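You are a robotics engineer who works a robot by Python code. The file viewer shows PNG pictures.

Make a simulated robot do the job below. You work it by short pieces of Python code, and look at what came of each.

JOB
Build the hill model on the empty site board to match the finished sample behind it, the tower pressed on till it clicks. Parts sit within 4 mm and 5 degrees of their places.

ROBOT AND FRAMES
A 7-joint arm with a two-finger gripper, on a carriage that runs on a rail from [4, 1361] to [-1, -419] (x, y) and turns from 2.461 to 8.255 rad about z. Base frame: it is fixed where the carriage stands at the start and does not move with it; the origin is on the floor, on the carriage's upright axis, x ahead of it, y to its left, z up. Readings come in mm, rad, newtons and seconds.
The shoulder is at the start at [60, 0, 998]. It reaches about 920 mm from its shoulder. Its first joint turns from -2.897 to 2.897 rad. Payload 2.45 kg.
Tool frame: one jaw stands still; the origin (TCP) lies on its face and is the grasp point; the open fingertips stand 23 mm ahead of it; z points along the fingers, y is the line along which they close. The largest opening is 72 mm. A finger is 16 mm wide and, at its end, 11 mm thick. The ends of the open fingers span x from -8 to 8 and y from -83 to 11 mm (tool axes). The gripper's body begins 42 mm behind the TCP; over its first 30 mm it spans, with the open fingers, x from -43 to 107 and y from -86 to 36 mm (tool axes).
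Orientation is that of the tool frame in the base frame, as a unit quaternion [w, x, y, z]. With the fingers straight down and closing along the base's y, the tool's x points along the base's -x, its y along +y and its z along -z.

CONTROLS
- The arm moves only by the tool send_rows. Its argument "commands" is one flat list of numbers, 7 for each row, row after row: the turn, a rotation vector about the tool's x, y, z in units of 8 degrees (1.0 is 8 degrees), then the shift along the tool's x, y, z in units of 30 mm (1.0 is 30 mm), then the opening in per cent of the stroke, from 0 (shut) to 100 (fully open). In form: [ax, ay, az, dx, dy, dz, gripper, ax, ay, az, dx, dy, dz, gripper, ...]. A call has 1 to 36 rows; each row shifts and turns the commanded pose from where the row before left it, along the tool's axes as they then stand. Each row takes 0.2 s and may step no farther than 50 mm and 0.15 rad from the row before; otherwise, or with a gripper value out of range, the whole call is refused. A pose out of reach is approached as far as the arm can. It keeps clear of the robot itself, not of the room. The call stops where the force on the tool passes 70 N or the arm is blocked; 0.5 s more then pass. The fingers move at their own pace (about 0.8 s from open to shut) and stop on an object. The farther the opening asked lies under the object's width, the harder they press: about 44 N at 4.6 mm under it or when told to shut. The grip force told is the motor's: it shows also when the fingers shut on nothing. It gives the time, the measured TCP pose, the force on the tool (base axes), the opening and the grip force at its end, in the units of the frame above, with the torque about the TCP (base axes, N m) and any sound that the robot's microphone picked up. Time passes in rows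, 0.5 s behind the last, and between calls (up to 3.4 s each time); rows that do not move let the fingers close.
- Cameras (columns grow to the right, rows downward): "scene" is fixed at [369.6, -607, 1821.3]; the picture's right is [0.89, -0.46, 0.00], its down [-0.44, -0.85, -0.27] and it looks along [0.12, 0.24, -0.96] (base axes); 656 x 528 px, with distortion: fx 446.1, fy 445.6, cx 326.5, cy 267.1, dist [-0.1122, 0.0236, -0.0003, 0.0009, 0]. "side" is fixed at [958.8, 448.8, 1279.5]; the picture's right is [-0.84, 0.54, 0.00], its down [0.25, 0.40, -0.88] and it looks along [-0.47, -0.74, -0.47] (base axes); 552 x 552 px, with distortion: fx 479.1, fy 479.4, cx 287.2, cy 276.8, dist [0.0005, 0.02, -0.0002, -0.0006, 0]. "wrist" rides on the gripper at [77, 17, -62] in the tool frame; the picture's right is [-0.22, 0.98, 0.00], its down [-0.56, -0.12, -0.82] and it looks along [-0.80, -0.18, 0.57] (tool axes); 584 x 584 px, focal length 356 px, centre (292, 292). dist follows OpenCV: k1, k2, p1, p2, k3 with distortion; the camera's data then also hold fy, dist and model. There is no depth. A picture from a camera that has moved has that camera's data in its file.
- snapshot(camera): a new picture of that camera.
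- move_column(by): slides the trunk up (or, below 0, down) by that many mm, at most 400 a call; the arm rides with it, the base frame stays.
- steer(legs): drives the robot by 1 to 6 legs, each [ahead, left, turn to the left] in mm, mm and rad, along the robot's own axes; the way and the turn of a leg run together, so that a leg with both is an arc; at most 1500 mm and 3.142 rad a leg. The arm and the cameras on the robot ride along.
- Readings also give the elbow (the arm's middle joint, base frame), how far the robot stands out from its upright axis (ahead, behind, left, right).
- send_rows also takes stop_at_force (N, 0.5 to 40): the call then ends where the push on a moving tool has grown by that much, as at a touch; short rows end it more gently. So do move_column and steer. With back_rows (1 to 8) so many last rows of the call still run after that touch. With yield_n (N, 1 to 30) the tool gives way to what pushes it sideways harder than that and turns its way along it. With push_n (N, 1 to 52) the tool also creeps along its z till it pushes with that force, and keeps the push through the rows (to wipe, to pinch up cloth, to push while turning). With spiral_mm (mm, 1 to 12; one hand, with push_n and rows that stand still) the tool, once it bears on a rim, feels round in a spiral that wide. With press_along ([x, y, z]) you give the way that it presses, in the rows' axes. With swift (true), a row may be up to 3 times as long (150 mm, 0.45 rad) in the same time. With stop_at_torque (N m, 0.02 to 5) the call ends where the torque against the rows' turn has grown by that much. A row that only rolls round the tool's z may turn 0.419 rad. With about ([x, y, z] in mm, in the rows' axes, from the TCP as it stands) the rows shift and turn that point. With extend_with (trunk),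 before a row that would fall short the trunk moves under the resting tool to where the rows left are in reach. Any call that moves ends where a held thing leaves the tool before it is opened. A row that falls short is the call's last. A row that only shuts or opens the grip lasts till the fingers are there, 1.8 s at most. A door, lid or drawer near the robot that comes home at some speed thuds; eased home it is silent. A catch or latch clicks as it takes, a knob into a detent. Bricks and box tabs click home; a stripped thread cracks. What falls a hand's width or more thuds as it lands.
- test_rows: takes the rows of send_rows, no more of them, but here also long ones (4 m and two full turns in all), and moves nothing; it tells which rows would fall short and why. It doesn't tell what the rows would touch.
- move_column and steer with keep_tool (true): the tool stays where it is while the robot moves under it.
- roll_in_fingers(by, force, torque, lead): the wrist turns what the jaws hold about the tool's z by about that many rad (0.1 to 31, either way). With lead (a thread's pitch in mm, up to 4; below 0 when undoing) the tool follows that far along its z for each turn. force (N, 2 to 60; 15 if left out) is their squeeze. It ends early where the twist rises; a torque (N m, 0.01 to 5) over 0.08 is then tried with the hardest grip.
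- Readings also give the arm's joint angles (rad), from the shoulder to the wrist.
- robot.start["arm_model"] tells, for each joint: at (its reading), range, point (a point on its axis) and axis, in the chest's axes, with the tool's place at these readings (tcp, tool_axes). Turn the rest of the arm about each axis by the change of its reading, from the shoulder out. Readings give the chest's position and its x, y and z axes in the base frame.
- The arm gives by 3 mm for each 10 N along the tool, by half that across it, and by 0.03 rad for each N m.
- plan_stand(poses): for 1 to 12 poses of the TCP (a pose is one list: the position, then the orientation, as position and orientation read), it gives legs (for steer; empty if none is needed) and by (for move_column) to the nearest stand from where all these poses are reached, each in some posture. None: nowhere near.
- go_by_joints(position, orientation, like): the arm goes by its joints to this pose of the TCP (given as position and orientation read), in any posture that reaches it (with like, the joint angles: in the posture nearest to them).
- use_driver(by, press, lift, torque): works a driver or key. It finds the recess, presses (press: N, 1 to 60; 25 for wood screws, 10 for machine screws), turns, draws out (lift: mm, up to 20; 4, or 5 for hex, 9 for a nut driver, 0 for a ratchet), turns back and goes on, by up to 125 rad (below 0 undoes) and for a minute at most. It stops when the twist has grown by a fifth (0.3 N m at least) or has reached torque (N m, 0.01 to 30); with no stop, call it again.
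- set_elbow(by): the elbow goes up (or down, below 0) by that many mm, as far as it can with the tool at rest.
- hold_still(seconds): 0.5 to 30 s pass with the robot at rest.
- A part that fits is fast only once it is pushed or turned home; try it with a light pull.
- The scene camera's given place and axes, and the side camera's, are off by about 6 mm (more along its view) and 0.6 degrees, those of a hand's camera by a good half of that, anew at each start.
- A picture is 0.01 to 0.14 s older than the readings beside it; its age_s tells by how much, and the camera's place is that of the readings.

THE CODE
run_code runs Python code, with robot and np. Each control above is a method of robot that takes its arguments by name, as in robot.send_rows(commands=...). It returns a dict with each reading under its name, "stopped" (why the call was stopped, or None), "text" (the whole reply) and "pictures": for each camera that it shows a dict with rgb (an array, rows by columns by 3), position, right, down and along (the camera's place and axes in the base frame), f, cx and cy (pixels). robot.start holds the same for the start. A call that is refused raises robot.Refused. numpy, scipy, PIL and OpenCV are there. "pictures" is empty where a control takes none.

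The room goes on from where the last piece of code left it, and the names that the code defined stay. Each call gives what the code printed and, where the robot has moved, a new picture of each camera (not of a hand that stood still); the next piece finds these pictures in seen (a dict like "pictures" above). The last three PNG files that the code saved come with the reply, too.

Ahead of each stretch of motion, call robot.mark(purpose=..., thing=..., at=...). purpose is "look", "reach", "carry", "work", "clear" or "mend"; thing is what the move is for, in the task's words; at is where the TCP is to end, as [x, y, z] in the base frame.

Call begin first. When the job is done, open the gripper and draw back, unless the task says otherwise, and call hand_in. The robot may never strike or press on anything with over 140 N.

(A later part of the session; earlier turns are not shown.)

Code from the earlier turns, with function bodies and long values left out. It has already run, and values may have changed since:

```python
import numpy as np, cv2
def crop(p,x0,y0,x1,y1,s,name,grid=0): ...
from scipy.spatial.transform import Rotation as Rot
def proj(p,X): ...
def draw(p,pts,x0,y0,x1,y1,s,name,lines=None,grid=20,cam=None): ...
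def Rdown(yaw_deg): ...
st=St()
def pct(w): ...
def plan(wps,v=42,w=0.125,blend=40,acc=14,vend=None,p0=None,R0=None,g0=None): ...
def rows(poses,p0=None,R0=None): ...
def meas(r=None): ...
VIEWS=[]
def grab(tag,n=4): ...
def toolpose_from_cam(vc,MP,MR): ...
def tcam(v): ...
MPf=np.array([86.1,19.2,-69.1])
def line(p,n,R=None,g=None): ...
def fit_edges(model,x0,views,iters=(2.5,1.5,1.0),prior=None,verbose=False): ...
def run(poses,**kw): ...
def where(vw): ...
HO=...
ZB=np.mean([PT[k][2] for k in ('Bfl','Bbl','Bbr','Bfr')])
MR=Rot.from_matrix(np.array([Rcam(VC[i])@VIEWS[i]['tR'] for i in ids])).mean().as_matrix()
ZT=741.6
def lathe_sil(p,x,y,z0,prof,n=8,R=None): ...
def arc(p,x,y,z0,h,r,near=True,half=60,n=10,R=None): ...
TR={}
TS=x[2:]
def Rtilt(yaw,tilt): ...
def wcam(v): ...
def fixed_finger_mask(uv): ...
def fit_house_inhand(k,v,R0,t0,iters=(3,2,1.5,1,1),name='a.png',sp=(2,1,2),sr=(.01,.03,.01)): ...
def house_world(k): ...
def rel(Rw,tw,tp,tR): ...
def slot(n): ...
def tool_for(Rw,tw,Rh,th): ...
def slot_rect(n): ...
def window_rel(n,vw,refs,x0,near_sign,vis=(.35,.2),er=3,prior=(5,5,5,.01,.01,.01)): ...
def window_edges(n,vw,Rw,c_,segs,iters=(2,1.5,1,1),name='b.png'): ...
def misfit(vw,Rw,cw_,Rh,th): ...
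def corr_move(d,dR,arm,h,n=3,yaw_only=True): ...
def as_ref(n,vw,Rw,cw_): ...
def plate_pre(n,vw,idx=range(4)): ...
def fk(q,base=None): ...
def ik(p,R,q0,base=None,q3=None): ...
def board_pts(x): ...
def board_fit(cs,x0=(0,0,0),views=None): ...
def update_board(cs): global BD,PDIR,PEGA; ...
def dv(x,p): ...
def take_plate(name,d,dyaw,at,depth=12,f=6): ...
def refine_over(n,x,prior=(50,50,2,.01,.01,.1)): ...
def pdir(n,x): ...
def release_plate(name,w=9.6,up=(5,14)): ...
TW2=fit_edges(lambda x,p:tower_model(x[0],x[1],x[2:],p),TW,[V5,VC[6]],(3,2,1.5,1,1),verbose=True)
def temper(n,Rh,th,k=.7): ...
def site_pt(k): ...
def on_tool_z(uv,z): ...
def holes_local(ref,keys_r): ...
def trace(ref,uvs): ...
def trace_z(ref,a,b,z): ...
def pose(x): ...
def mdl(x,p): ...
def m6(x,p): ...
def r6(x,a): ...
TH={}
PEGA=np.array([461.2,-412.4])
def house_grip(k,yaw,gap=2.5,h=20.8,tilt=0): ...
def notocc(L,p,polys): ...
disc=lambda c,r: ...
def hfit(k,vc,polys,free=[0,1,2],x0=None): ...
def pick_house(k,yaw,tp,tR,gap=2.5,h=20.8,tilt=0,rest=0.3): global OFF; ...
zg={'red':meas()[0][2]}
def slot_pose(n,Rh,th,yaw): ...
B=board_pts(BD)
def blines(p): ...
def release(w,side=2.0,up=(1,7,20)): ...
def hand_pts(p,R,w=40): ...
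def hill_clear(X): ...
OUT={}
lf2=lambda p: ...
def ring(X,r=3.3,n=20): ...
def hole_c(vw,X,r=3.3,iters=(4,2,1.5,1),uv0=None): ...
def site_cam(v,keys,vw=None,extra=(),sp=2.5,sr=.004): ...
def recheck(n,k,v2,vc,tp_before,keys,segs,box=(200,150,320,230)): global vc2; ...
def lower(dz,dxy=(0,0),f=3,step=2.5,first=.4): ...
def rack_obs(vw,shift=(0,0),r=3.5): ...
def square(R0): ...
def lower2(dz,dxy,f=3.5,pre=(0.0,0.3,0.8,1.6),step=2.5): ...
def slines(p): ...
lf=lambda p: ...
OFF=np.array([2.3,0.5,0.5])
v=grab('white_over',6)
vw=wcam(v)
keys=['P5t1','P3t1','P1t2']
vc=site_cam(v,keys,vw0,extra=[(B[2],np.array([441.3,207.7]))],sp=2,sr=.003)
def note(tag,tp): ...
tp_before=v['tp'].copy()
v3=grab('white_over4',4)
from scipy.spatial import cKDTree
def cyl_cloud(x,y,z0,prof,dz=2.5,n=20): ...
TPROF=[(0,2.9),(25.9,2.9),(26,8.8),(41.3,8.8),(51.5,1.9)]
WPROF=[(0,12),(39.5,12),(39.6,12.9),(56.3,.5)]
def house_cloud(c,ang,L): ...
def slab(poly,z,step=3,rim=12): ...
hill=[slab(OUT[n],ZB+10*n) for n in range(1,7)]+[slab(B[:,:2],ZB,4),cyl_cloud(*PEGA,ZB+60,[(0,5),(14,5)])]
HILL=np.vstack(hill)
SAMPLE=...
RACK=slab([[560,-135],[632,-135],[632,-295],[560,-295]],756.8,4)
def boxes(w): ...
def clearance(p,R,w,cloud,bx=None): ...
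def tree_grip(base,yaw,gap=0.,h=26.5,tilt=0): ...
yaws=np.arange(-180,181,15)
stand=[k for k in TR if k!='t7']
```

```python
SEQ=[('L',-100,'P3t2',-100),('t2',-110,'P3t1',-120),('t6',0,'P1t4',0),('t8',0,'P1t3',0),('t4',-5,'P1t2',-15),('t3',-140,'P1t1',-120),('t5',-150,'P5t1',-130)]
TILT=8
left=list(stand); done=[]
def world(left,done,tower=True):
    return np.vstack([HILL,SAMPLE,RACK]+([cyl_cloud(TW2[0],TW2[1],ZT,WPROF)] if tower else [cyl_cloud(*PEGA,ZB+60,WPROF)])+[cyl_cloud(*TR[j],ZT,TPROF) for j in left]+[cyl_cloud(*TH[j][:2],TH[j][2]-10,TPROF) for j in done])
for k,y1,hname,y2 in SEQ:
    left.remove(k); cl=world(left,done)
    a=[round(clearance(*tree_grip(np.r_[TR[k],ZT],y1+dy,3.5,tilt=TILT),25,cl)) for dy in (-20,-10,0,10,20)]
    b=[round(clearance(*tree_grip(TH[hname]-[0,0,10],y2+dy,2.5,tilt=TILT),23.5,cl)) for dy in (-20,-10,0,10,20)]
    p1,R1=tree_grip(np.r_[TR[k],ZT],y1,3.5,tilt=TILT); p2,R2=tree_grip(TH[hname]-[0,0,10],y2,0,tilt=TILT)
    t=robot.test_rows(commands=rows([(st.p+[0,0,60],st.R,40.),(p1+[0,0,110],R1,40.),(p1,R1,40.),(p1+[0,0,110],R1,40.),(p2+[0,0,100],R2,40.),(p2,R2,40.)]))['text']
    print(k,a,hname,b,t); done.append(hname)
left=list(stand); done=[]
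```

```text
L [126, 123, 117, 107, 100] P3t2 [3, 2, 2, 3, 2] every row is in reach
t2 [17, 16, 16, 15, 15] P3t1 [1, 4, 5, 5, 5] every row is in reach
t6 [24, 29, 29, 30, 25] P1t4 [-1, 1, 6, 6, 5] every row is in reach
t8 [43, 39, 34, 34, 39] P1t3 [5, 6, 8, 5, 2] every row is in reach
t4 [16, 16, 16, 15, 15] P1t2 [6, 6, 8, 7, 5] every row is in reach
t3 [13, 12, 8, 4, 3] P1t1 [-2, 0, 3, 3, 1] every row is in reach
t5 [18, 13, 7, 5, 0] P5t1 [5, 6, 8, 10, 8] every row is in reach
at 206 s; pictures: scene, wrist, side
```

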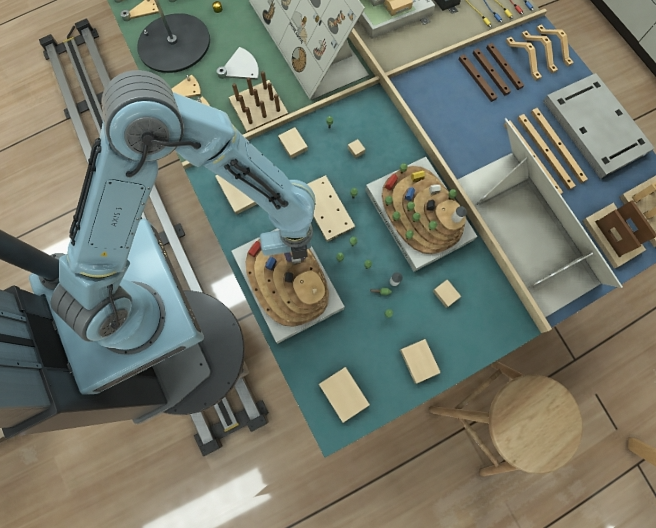

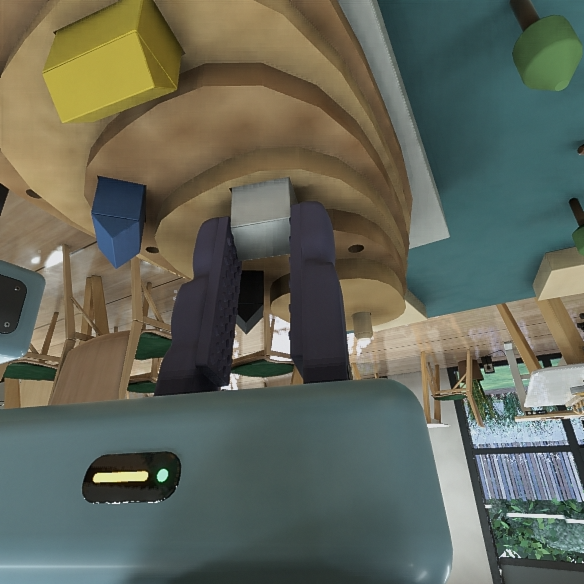

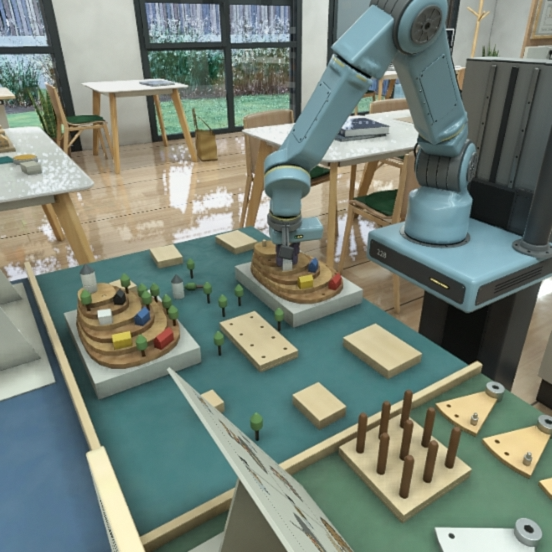

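```python
HG=28.5; GT=pct(25.2)
def go_tree(k,yaw,pre,thing,off=(2.5,1.3,0.5),ztr=None,up=34,via=()):
    """release rows 'pre', then on to a hover over tree k"""
    global OFF,v,vw
    off=np.array(off); pg,Rg=tree_grip(np.r_[TR[k],ZT],yaw,3.7,HG,TILT); hov=pg-off+[0,0,up]
    top=np.r_[pre[-1][0][:2],ztr or max(pre[-1][0][2]+25,905)]
    ps=plan([(top,None,None)]+list(via)+[(hov+[0,0,70],Rg,GT),(hov,Rg,GT)],p0=pre[-1][0],R0=pre[-1][1],g0=pre[-1][2],blend=32,v=38,acc=9)
    cl=world(left,done); c_=[clearance(p+off,R,25,cl) for p,R,g_ in ps]; t=robot.test_rows(commands=rows(pre+ps))['text']
    print(t,len(ps),np.round(c_).astype(int).tolist()); assert 'every row' in t and min(c_)>6
    robot.mark(purpose='clear',thing=thing,at=[float(a) for a in pre[-1][0]]); run(pre)
    robot.mark(purpose='reach',thing='tree',at=[float(a) for a in pg]); run(ps); OFF=off.copy()
    v=grab(k+'_hover',5); vw=wcam(v)
def tree_lines(x,y,z0,p,R=None,s=None):
    rt,rc,h1,h2,h3,r3=TS if s is None else s
    L=lathe_sil(p,x,y,z0,[((1.5,rt),(9,rt)),((h1,rc),(h2,rc))],R=R)+[arc(p,x,y,z0,h2,rc,R=R),arc(p,x,y,z0,h1-1,rc,half=55,R=R),arc(p,x,y,z0,h3,r3,False,50,4,R=R),arc(p,x,y,z0,0.6,rt-.1,True,40,4,R=R)]
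    return L
go_tree('L',-60,release(20.9+6,up=(1,7,22)),'white house',ztr=905)
draw(vw,[],190,80,340,260,6,'a.png',tree_lines(*TR['L'],ZT,vw),10)
```

```text
every row is in reach 18 [17, 31, 44, 54, 66, 81, 89, 97, 114, 121, 119, 96, 84, 75, 55, 33, 20, 15]
t 207.1 pos [ 471.6 -321.7  873.6] err [ 0.9 -1.5 -0.4] rot err [0.45, 0.12, 0.01] w 27.0 gf 0.1 F [0.0, 0.7, 0.3] T [-0.02, 0.01, 0.0] stopped None
   > joints allow a turn about the tool's z of: [3.665, -5.411]
t 211.1 pos [726.8  -0.3 829.1] err [-0.1  0.4  2.7] rot err [0.21, 0.09, 0.08] w 25.9 gf 0.3 F [-0.1, 0.3, -0.3] T [-0.01, -0.01, 0.01] stopped None
   > joints allow a turn about the tool's z of: [2.269, -4.014]
at 211 s; pictures: scene, wrist, side, a.png
```

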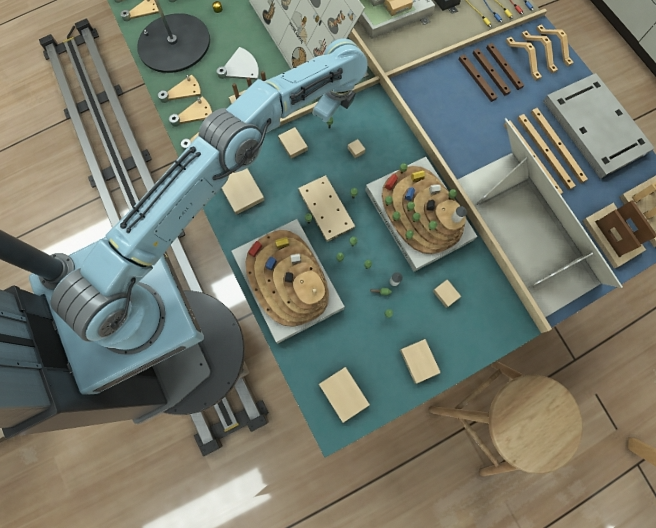

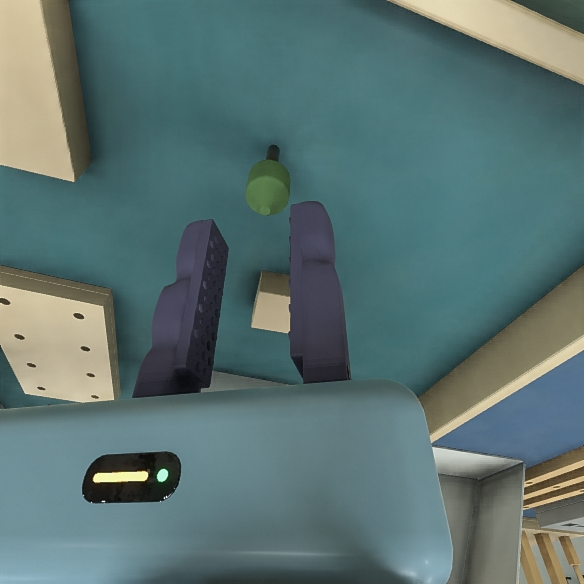

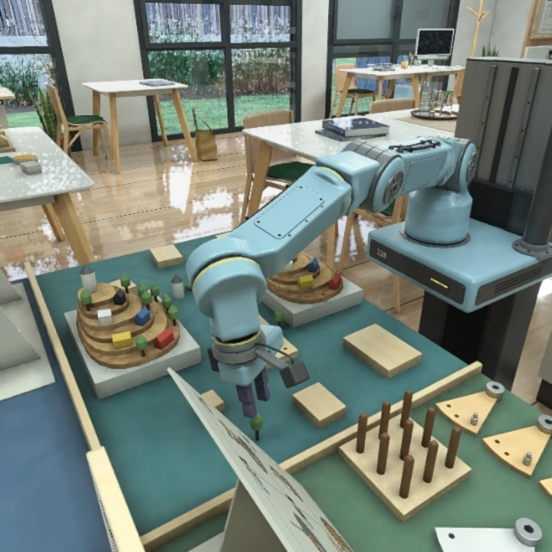

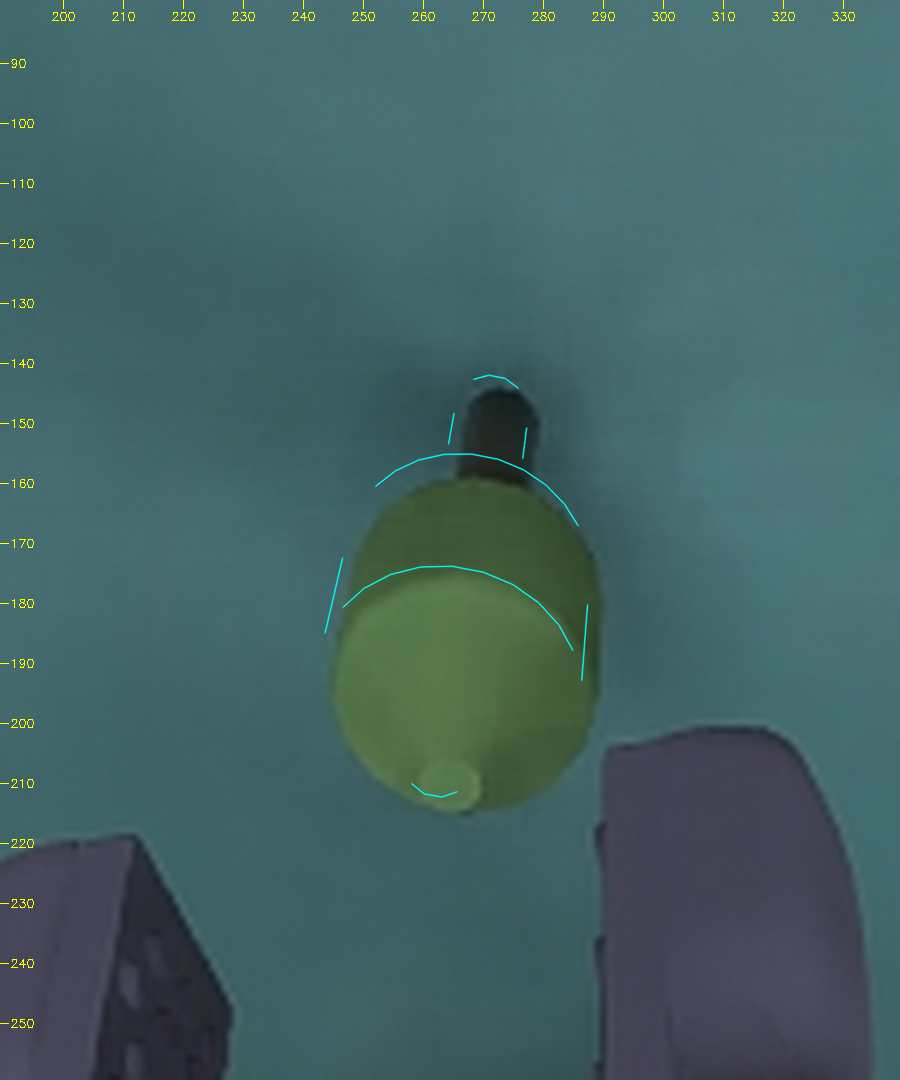

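```python
def tl(x,y,z0,p,R=None,s=None):
    rt,rc,h1,h2,h3,r3=TS2 if s is None else s
    return lathe_sil(p,x,y,z0,[((1.5,rt),(8,rt)),((h1,rc),(h2,rc))],R=R)+[arc(p,x,y,z0,h2,rc,R=R),arc(p,x,y,z0,h1,rc,half=55,R=R),arc(p,x,y,z0,h3,r3,False,70,5,R=R),arc(p,x,y,z0,h3,r3,True,70,5,R=R),arc(p,x,y,z0,0.6,rt-.1,True,45,5,R=R)]
TS2=np.array([2.9,8.8,28,41.3,51.2,1.9])
obs=rack_obs(vw,(2,2)); vc=site_cam(v,[],vw,obs,sp=1.5,sr=.002); tp,tR=where(vc)
s0=np.r_[TR['L']+[.5,-.5],TS2]
xs=fit_edges(lambda x,p:tl(x[0],x[1],ZT,p,s=x[2:]),s0,[vc],(3,2,1.5,1),prior=lambda x:(x[2:]-TS2)*[1,1,.2,.2,.2,1],verbose=True); print(xs.round(2))
q=dict(vc); q['rgb']=(255*(np.clip(v['f32'],0,255)/255)**0.6).astype(np.uint8)
draw(q,[],225,130,315,230,10,'a.png',tl(xs[0],xs[1],ZT,vc,s=xs[2:]),10)
w=[p for p in VIEWS if p['tag']=='blue_grip'][-1]; q=dict(w); q['rgb']=(255*(np.clip(w['f32'],0,255)/255)**0.6).astype(np.uint8); crop(q,320,210,400,330,9,'b.png',10)
```

```text
2 [ 0.1 -2. ] 3.39; 3 [ 0.1 -2.3] 3.35; 5 [ 0.6 -1.4] 3.37; 6 [ 0.7 -1.8] 3.3; 
reg [-1.1 -0.1 -0.8] [0.03, -0.01, -0.01] res [0.1, -0.1, 0.1, -0.0, -0.1, 0.1, -0.2, -0.0]
TCP seen [728.2   0.8 827.3] minus cmd [1.4 1.4 0.9] rot [0.14, 0.03, 0.03]
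median res 0.11
[717.   -3.1   2.9   8.9  27.7  41.   51.    1.9]
at 211 s; pictures: a.png, b.png
```

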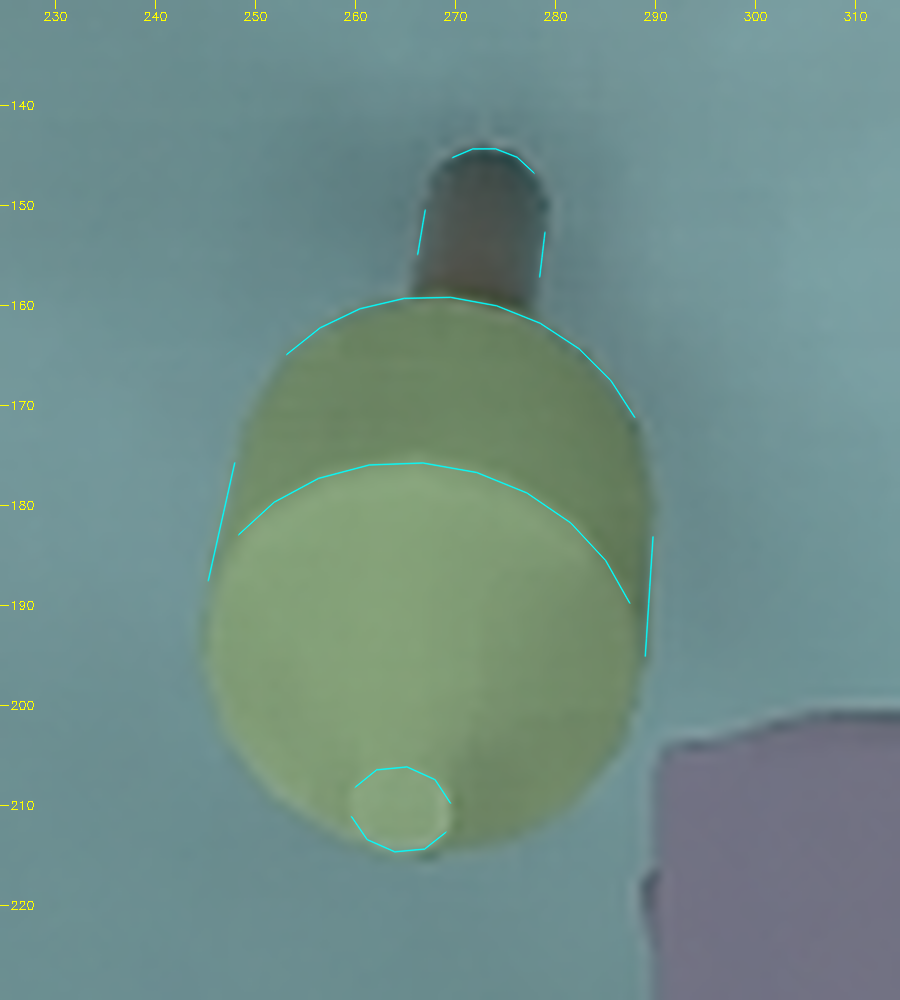

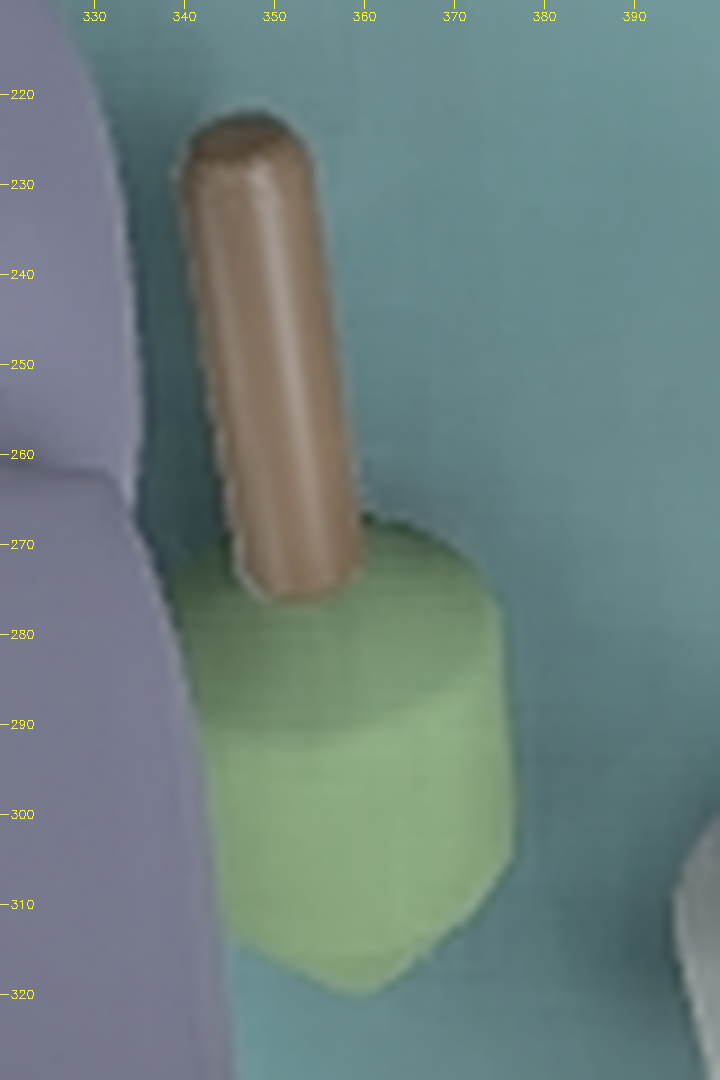

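```python
TS2=xs[2:].copy(); HG=27.5
def pick_tree(base,yaw,tp,tR,gap=3.7,rest=0.7):
    global OFF
    OFF=tp-st.p; pg,Rg=tree_grip(base,yaw,gap+.2,HG,TILT); dR=tR@st.R.T
    Rc=Rot.from_rotvec(-Rot.from_matrix(dR).as_rotvec()*.5).as_matrix()@Rg; p=pg-OFF
    dz=st.p[2]-p[2]; ps=[(p+[0,0,dz*a],Rc,st.g) for a in (.82,.55,.28,.08)]
    q=p-Rc[:,1]*(gap-rest)
    ps+=[((p+q)/2,Rc,st.g),(q,Rc,st.g),(q,Rc,pct(12)),(q,Rc,pct(12))]
    return run(ps)
def tree_inhand(v,R0,t0,sp=(1.5,1,.4),sr=(.01,.006),name='a.png',iters=(3,2,1.5,1,1)):
    """tree frame (base at origin, z up) -> tool frame"""
    tc=tcam(v); piv=R0@[0,0,34]+t0
    def pose(x): D=Rot.from_rotvec([x[3],x[4],0]).as_matrix(); return D@R0,D@(t0-piv)+piv+x[:3]
    def full(x,p): R,t=pose(x); L=tl(t[0],t[1],t[2],p,R); return [L[i] for i in (0,1,4,5,6,7,8)]
    keep=[~fixed_finger_mask(proj(tc,l)) for l in full(np.zeros(5),tc)]
    mdl=lambda x,p:[l[k_] for l,k_ in zip(full(x,p),keep) if k_.sum()>=3]
    x=fit_edges(mdl,np.zeros(5),[tc],iters,prior=lambda x:.3*np.r_[x[:3]/sp,x[3:]/sr],verbose=True); R,t=pose(x)
    print('shift',x[:3].round(2).tolist(),np.degrees(x[3:]).round(2).tolist(),'trunk end in tool',t.round(2).tolist())
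    q=dict(tc); q['rgb']=(255*(np.clip(v['f32'],0,255)/255)**0.6).astype(np.uint8)
    if name: draw(q,[],215,135,325,275,7,name,mdl(x,tc),10)
    return R,t
base=np.r_[xs[:2],ZT]
r=pick_tree(base,-60,tp,tR)
v=grab('L_grip',5); vw=wcam(v); zg['tree']=v['tp'][2]
vc=site_cam(v,[],vw,rack_obs(vw),sp=1.5,sr=.002); tpg,tRg=where(vc)
R0,t0=rel(np.eye(3),base,tpg,tRg); print(t0); t0[1]=-8.3
Rh,th=tree_inhand(v,R0,t0)
```

```text
t 214.0 pos [726.4  -3.2 791.2] err [ 0.9 -0.6  0.2] rot err [0.28, 0.11, 0.1] w 16.3 gf 43.5 F [0.4, 0.4, 0.0] T [-0.03, -0.01, 0.04] stopped None
   > mean force: [0.23, 0.23, 0.32]
   > joints allow a turn about the tool's z of: [2.269, -4.014]
5 [ 0.1 -1. ] 3.38; 
reg [-0.3  0.3 -0.3] [0.01, 0.0, -0.01] res [-0.0, -0.0]
TCP seen [727.6  -1.2 791.4] minus cmd [2.1 1.3 0.4] rot [0.15, 0.05, 0.04]
[ -3.4 -10.1  49.8]
median res 0.2
shift [0.47, 0.66, -0.29] [0.28, -0.14] trunk end in tool [-3.0, -7.81, 49.5]
at 214 s; pictures: scene, wrist, side, a.png
```

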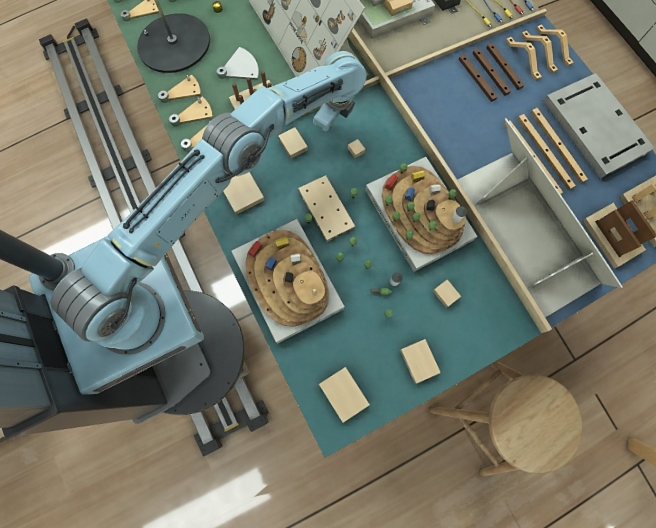

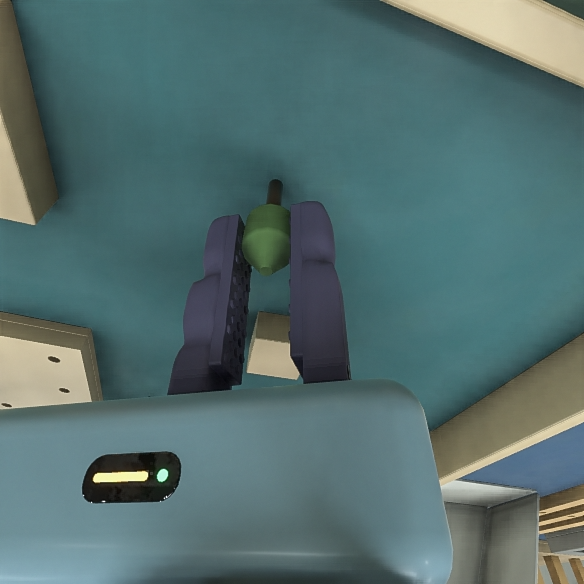

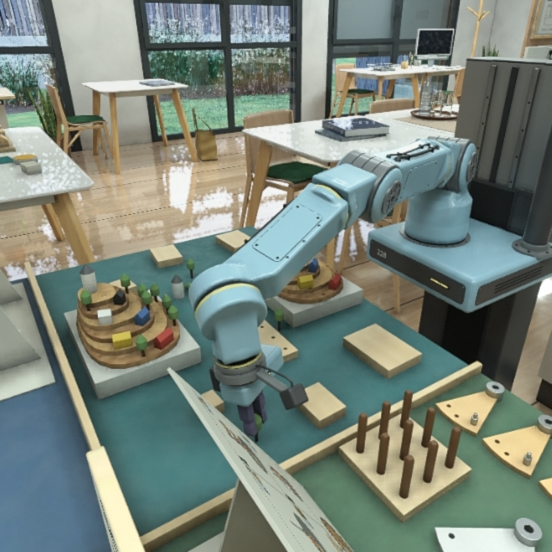

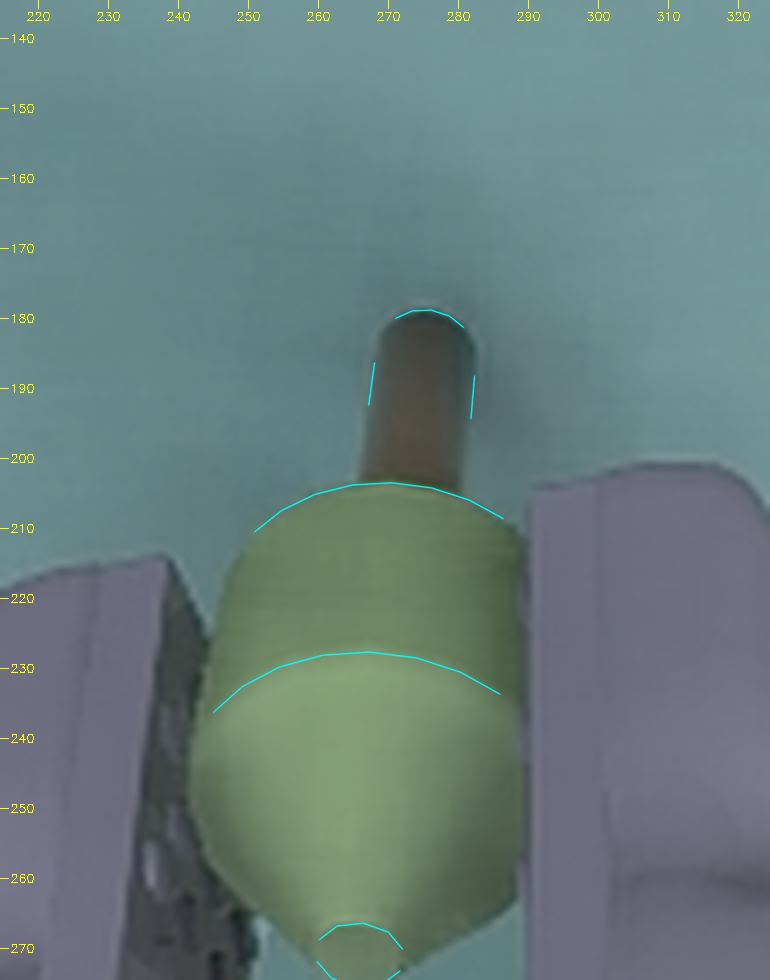

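```python
TREE_LOCAL=cyl_cloud(0,0,0,TPROF,dz=5,n=8)
def upright(R0,yaw,tilt=None):
    """tool orientation near Rtilt(yaw,TILT) that holds the tree's axis upright"""
    R=Rtilt(yaw,TILT if tilt is None else tilt); a=R@R0[:,2]; ax=np.cross(a,[0,0,1.]); return Rot.from_rotvec(ax/np.linalg.norm(ax)*np.arcsin(np.linalg.norm(ax))).as_matrix()@R
def carry_tree(hname,yaw,off,up=13,lift=900,ztr=925,via=(),trust=.5):
    global OFF,v,vw,Rh,th
    Rm=Rot.from_rotvec(Rot.from_matrix(Rh@R0.T).as_rotvec()*trust).as_matrix()@R0
    Rt=upright(Rm,yaw); off=np.array(off); pt=TH[hname]-Rt@th; hov=pt-off+[0,0,up]
    ps=plan([(np.r_[st.p[:2],lift],None,None)]+list(via)+[(np.r_[hov[:2],max(ztr,hov[2]+45)],Rt,None),(hov,Rt,None)],blend=32,v=38,acc=9)
    cl=world(left,done); kd=cKDTree(cl)
    c_=[min(clearance(p+off,R,17,cl),kd.query(TREE_LOCAL@(R@Rh).T+p+off+R@th)[0].min()) for p,R,g_ in ps]; t=robot.test_rows(commands=rows(ps))['text']
    print(t,len(ps),np.round(c_).astype(int).tolist()); assert 'every row' in t and min(c_)>4
    robot.mark(purpose='carry',thing='tree',at=[float(a) for a in pt-[0,0,10]]); run(ps); OFF=off.copy()
    v=grab(hname+'_over',6); vw=wcam(v)
    Rh,th=tree_inhand(v,Rh,th,sp=(.5,.5,.2),sr=(.005,.003),name=None)
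    q=dict(vw); q['rgb']=(255*(np.clip(vw['f32'],0,255)/255)**0.7).astype(np.uint8)
    draw(q,[TH[k] for k in TH],60,0,480,380,3,'b.png',[ring(TH[hname])],20)
left.remove('L')
carry_tree('P3t2',-35,(2.4,0,0.5))
```

```text
every row is in reach 22 [101, 112, 132, 159, 169, 151, 128, 111, 104, 104, 94, 77, 75, 58, 49, 36, 34, 35, 35, 26, 13, 10]
t 218.9 pos [ 385.8 -361.6  868.5] err [ 0.6 -1.   0. ] rot err [0.07, 0.03, 0.22] w 16.3 gf 43.7 F [0.7, 0.3, -0.6] T [0.0, 0.0, 0.02] stopped None
   > joints allow a turn about the tool's z of: [5.411, -4.014]
median res 0.25
shift [0.0, 0.13, -0.11] [-0.6, -0.34] trunk end in tool [-3.2, -7.32, 49.36]
at 219 s; pictures: scene, wrist, side, b.png
```

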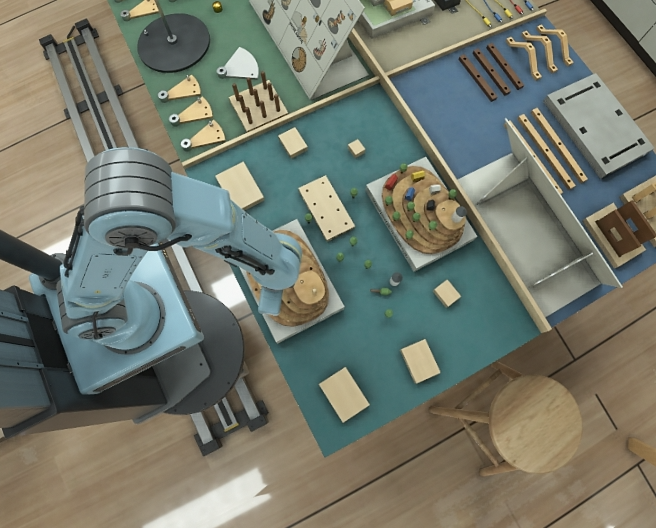

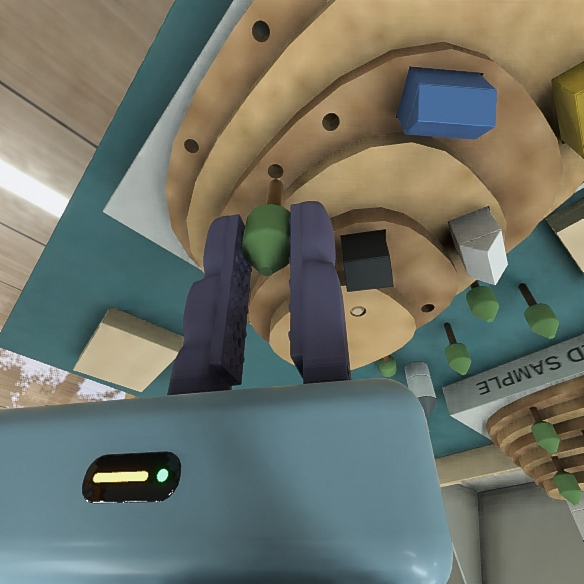

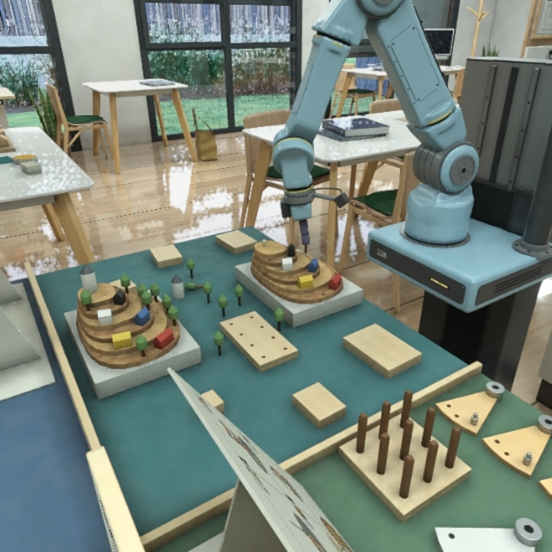

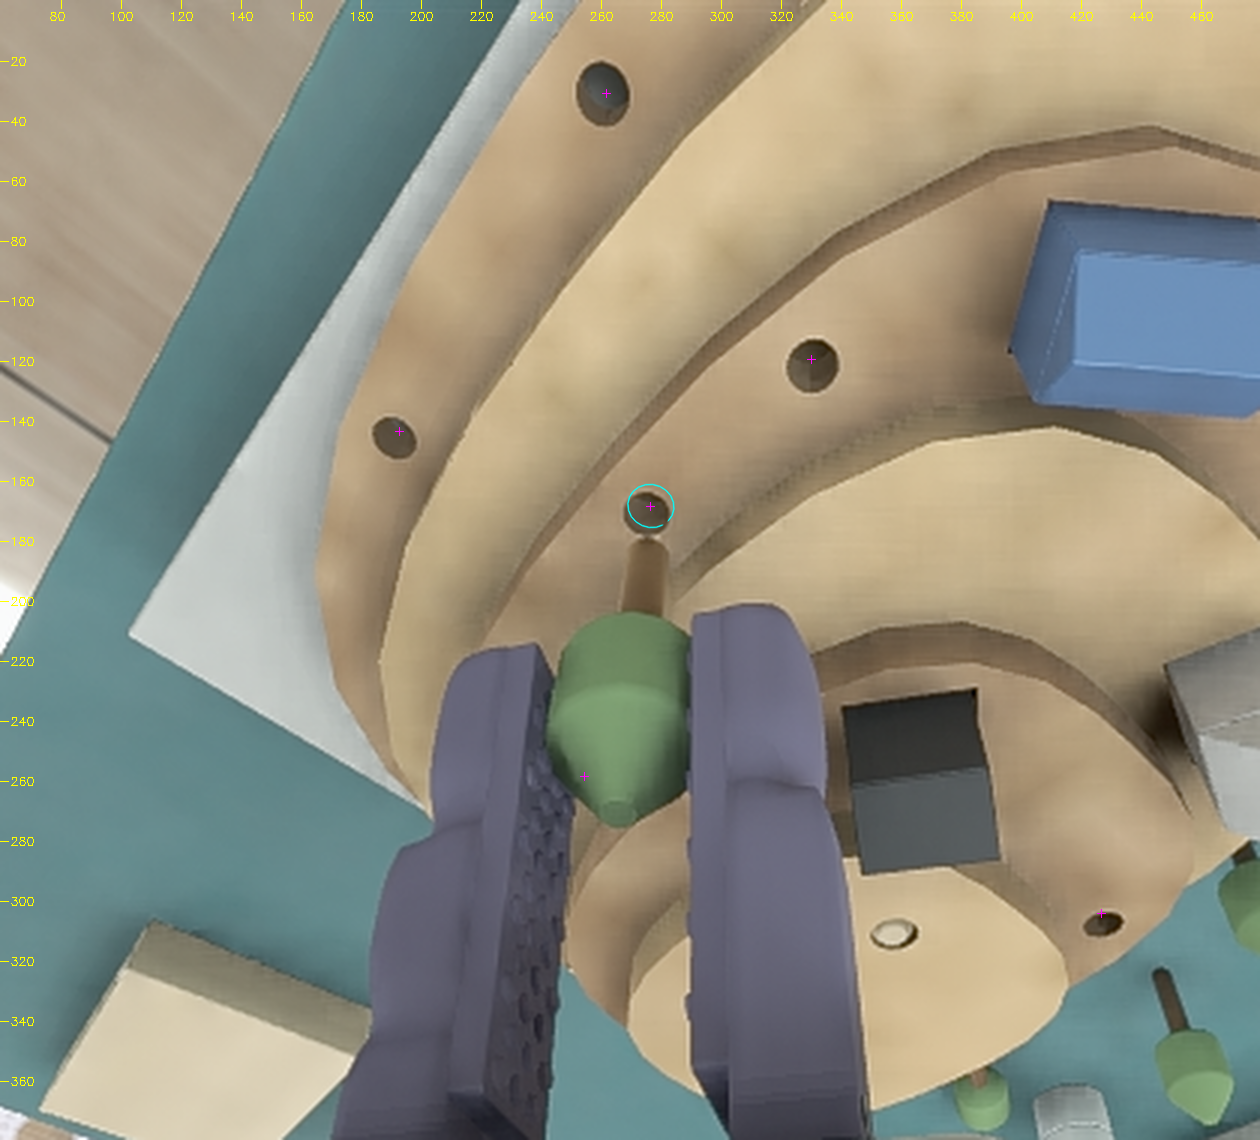

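```python
def tree_misfit(v,hname,keys,vw0=None,sp=2.5,sr=.004,own=True,name='b.png'):
    global vc,HC
    vc=site_cam(v,keys,vw0,sp=sp,sr=sr); tp,tR=where(vc); note(hname,tp)
    if own: uv,x=hole_c(vc,TH[hname],iters=(2,1.5,1,1)); HC=np.r_[x[:2],TH[hname][2]]; print('hole',(HC-TH[hname]).round(2),x[2].round(2))
    tb=tp+tR@th; d=HC-tb; yw=np.degrees(np.arctan2(-tR[0,1],tR[1,1])); dt=Rdown(yw).T@np.r_[d[:2],0]
    print('hole minus trunk end',d.round(2).tolist(),'tool axes',dt[:2].round(2).tolist(),'height by reading %.1f'%(v['tp'][2]-(zg['tree']-ZT)-HC[2]),'lean',np.degrees((tR@Rh[:,2])[:2]).round(1))
    q=dict(vc); q['rgb']=(255*(np.clip(v['f32'],0,255)/255)**0.7).astype(np.uint8); u=proj(vc,tb)[0].astype(int)
    draw(q,[np.r_[tb[:2],HC[2]]],u[0]-30,u[1]-35,u[0]+30,u[1]+25,14,name,[np.vstack([ring(HC),ring(HC)[:1]])]+tl(*tb,vc,tR@Rh)[:2]+tl(*tb,vc,tR@Rh)[8:],10); return d,dt
keys=['P1t3','P1t4','P3t1','P3t2','P5t1']
d,dt=tree_misfit(v,'P3t2',keys)
```

```text
P1t3 [-0.2 -0.5] 3.35; P1t4 [ 0.  -1.4] 3.35; P3t1 [ 0.7 -0.5] 3.36; P3t2 [ 0.3 -1.4] 3.33; P5t1 [ 2.7 -1.4] 3.27; 
reg [ 0.2 -0.  -2.7] [-0.02, -0.03, 0.05] res [0.1, 0.3, -0.3, -0.3, -0.5, -0.0, 0.5, -0.1, 0.2, 0.0]
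TCP seen [ 388.2 -360.4  866.2] minus cmd [ 3.   0.1 -2.3] rot [0.02, -0.01, 0.17]
hole [-0.1 -0.2  0. ] 3.27
hole minus trunk end [-1.24, -0.59, -10.36] tool axes [0.68, -1.19] height by reading 12.4 lean [-0.6 -0.2]
at 219 s; pictures: b.png
```

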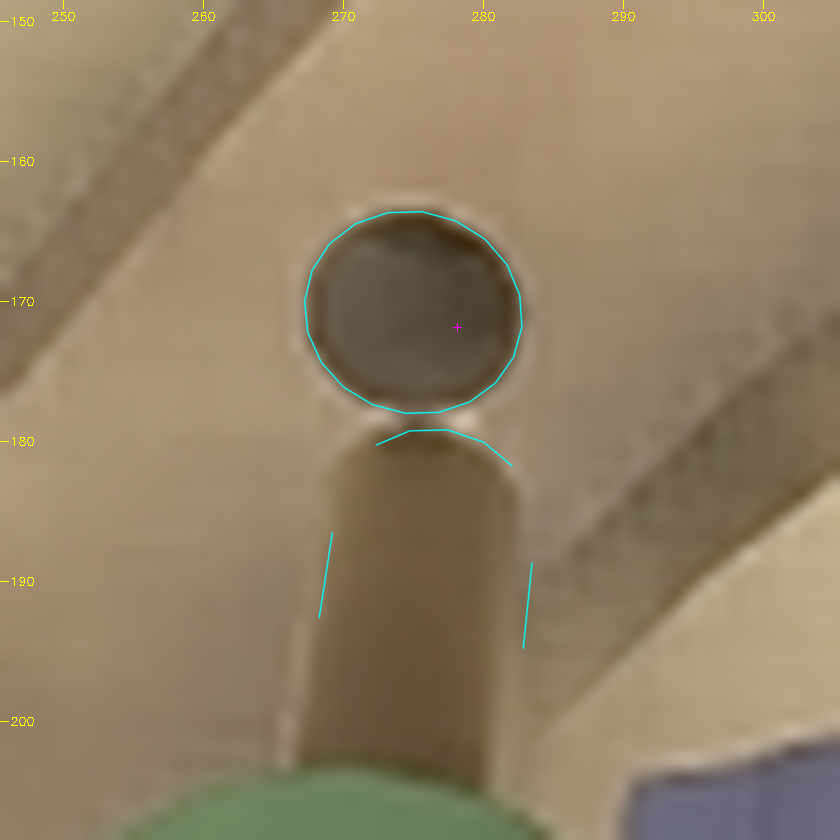

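```python
th=np.array([-3.0,-7.81,49.5]); Rh=R0.copy()
tp,tR=toolpose_from_cam(vc,MPf,MR); d=HC-(tp+tR@th); print(d)
def approach(d,h=1.8,k=.75,bias=(0,-0.5),zb=0):
    global tp_before,vc1
    p=st.p+np.r_[d[:2]*k+bias,d[2]+h+zb]; tp_before=v['tp'].copy(); vc1=vc
    return run(line(p,3),stop_at_force=3)
def follow(v2):
    q=dict(v2)
    for k_ in ('right','down','along'): q[k_]=vc1[k_]
    q['position']=vc1['position']+v2['tp']-tp_before; return q
r=approach(d,zb=-0.8)
v2=grab('P3t2_b',6)
keys2=[k for k in keys if k!='P3t2']
d,dt=tree_misfit(v2,'P3t2',keys2,follow(v2),sp=1.5,sr=.0015,own=False)
```

```text
[ -0.8  -0.3 -10.2]
t 219.8 pos [ 384.5 -360.8  858.6] err [-0.1  0.5 -0.6] rot err [0.07, 0.03, 0.22] w 16.3 gf 44.0 F [-0.6, 0.5, 0.2] T [-0.01, 0.02, 0.01] stopped None
   > joints allow a turn about the tool's z of: [5.411, -4.014]
P1t3 [0.1 1.2] 3.3; P1t4 [0.3 1.4] 3.27; P3t1 [0.1 1.3] 3.28; P5t1 [-0.8  1.4] 3.22; 
reg [-0.3 -1.   0.7] [-0.01, -0.01, -0.0] res [0.3, 0.3, -0.3, -0.3, -0.3, -0.0, 0.3, 0.0]
TCP seen [ 386.7 -360.7  857.1] minus cmd [ 2.1  0.6 -2.2] rot [0.01, -0.03, 0.16]
hole minus trunk end [0.76, -0.06, -1.09] tool axes [-0.66, 0.38] height by reading 2.5 lean [-0.  -0.2]
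at 220 s; pictures: scene, wrist, side, b.png
```

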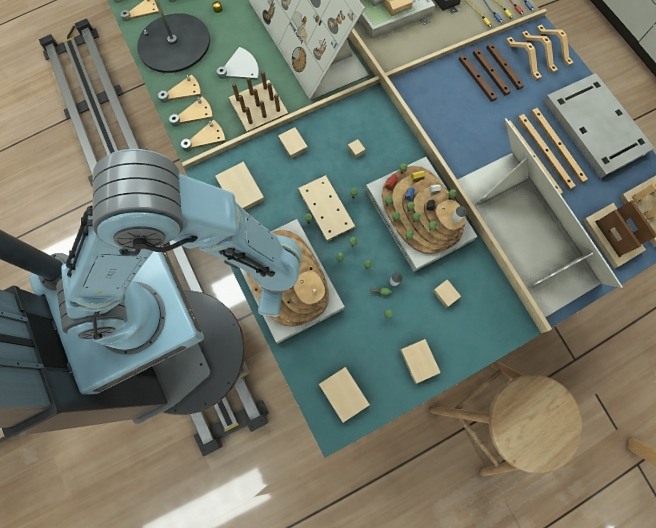

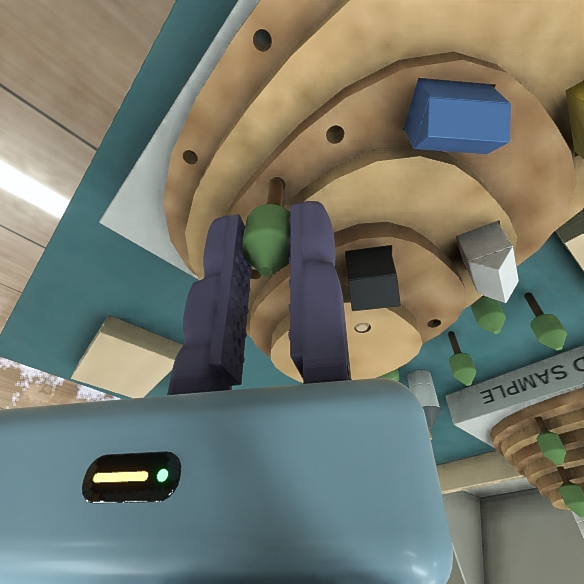

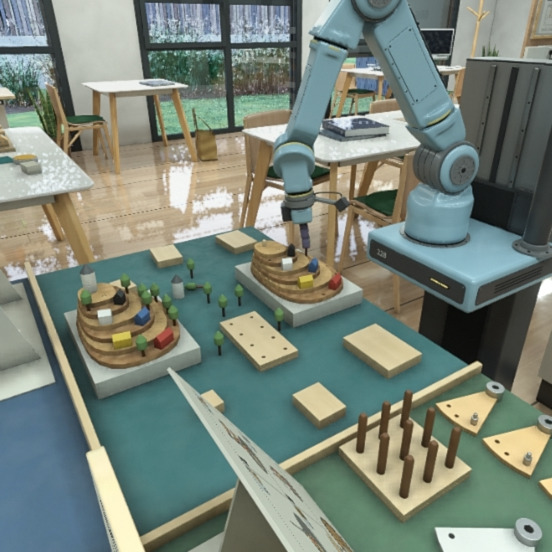

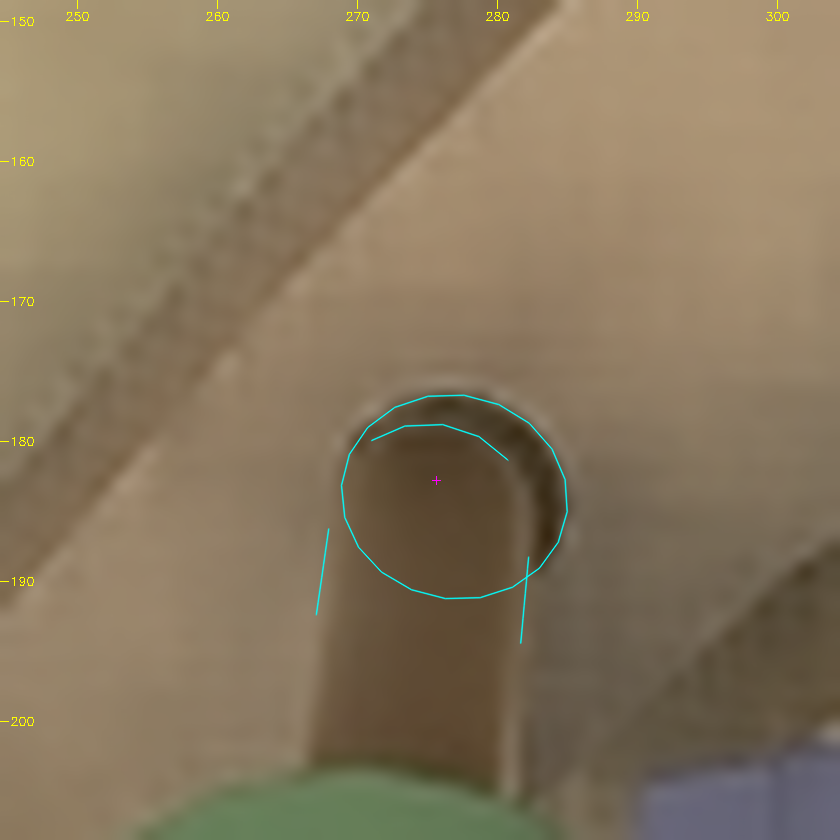

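```python
r=lower2(12.3,(-0.35,0.35),f=4,pre=(0.2,1.0,2.0,3.2))
v3=grab('P3t2_c',4)
d,dt=tree_misfit(v3,'P3t2',keys2,follow(v3),sp=1.5,sr=.0015,own=False)
```

```text
t 222.2 pos [ 385.7 -360.6  847.5] err [0.6 0.6 0. ] rot err [0.07, 0.03, 0.22] w 16.3 gf 44.0 F [0.6, -0.1, 0.1] T [-0.01, -0.01, 0.0] stopped stopped in row 8: the force on the tool changed by as much as was asked; the commanded pose now lies on the row's line, as far along as the tool got
   > joints allow a turn about the tool's z of: [5.411, -4.014]
   > stopped in row 8: the force on the tool changed by as much as was asked; the commanded pose now lies on the row's line, as far along as the tool got
P1t3 [0.1 1.8] 3.27; P1t4 [0.3 2.4] 3.25; P3t1 [-0.1  2. ] 3.24; P5t1 [-2.  2.] 3.16; 
reg [-0.3 -1.4  1.4] [-0.02, -0.01, 0.02] res [0.4, 0.2, -0.3, -0.3, -0.8, 0.0, 0.6, -0.0]
TCP seen [ 387.8 -360.8  846.7] minus cmd [ 2.7  0.4 -0.8] rot [0.0, -0.02, 0.18]
hole minus trunk end [-0.38, 0.13, 9.3] tool axes [0.39, -0.11] height by reading -8.6 lean [-0.  -0.2]
at 222 s; pictures: scene, wrist, side, b.png
```

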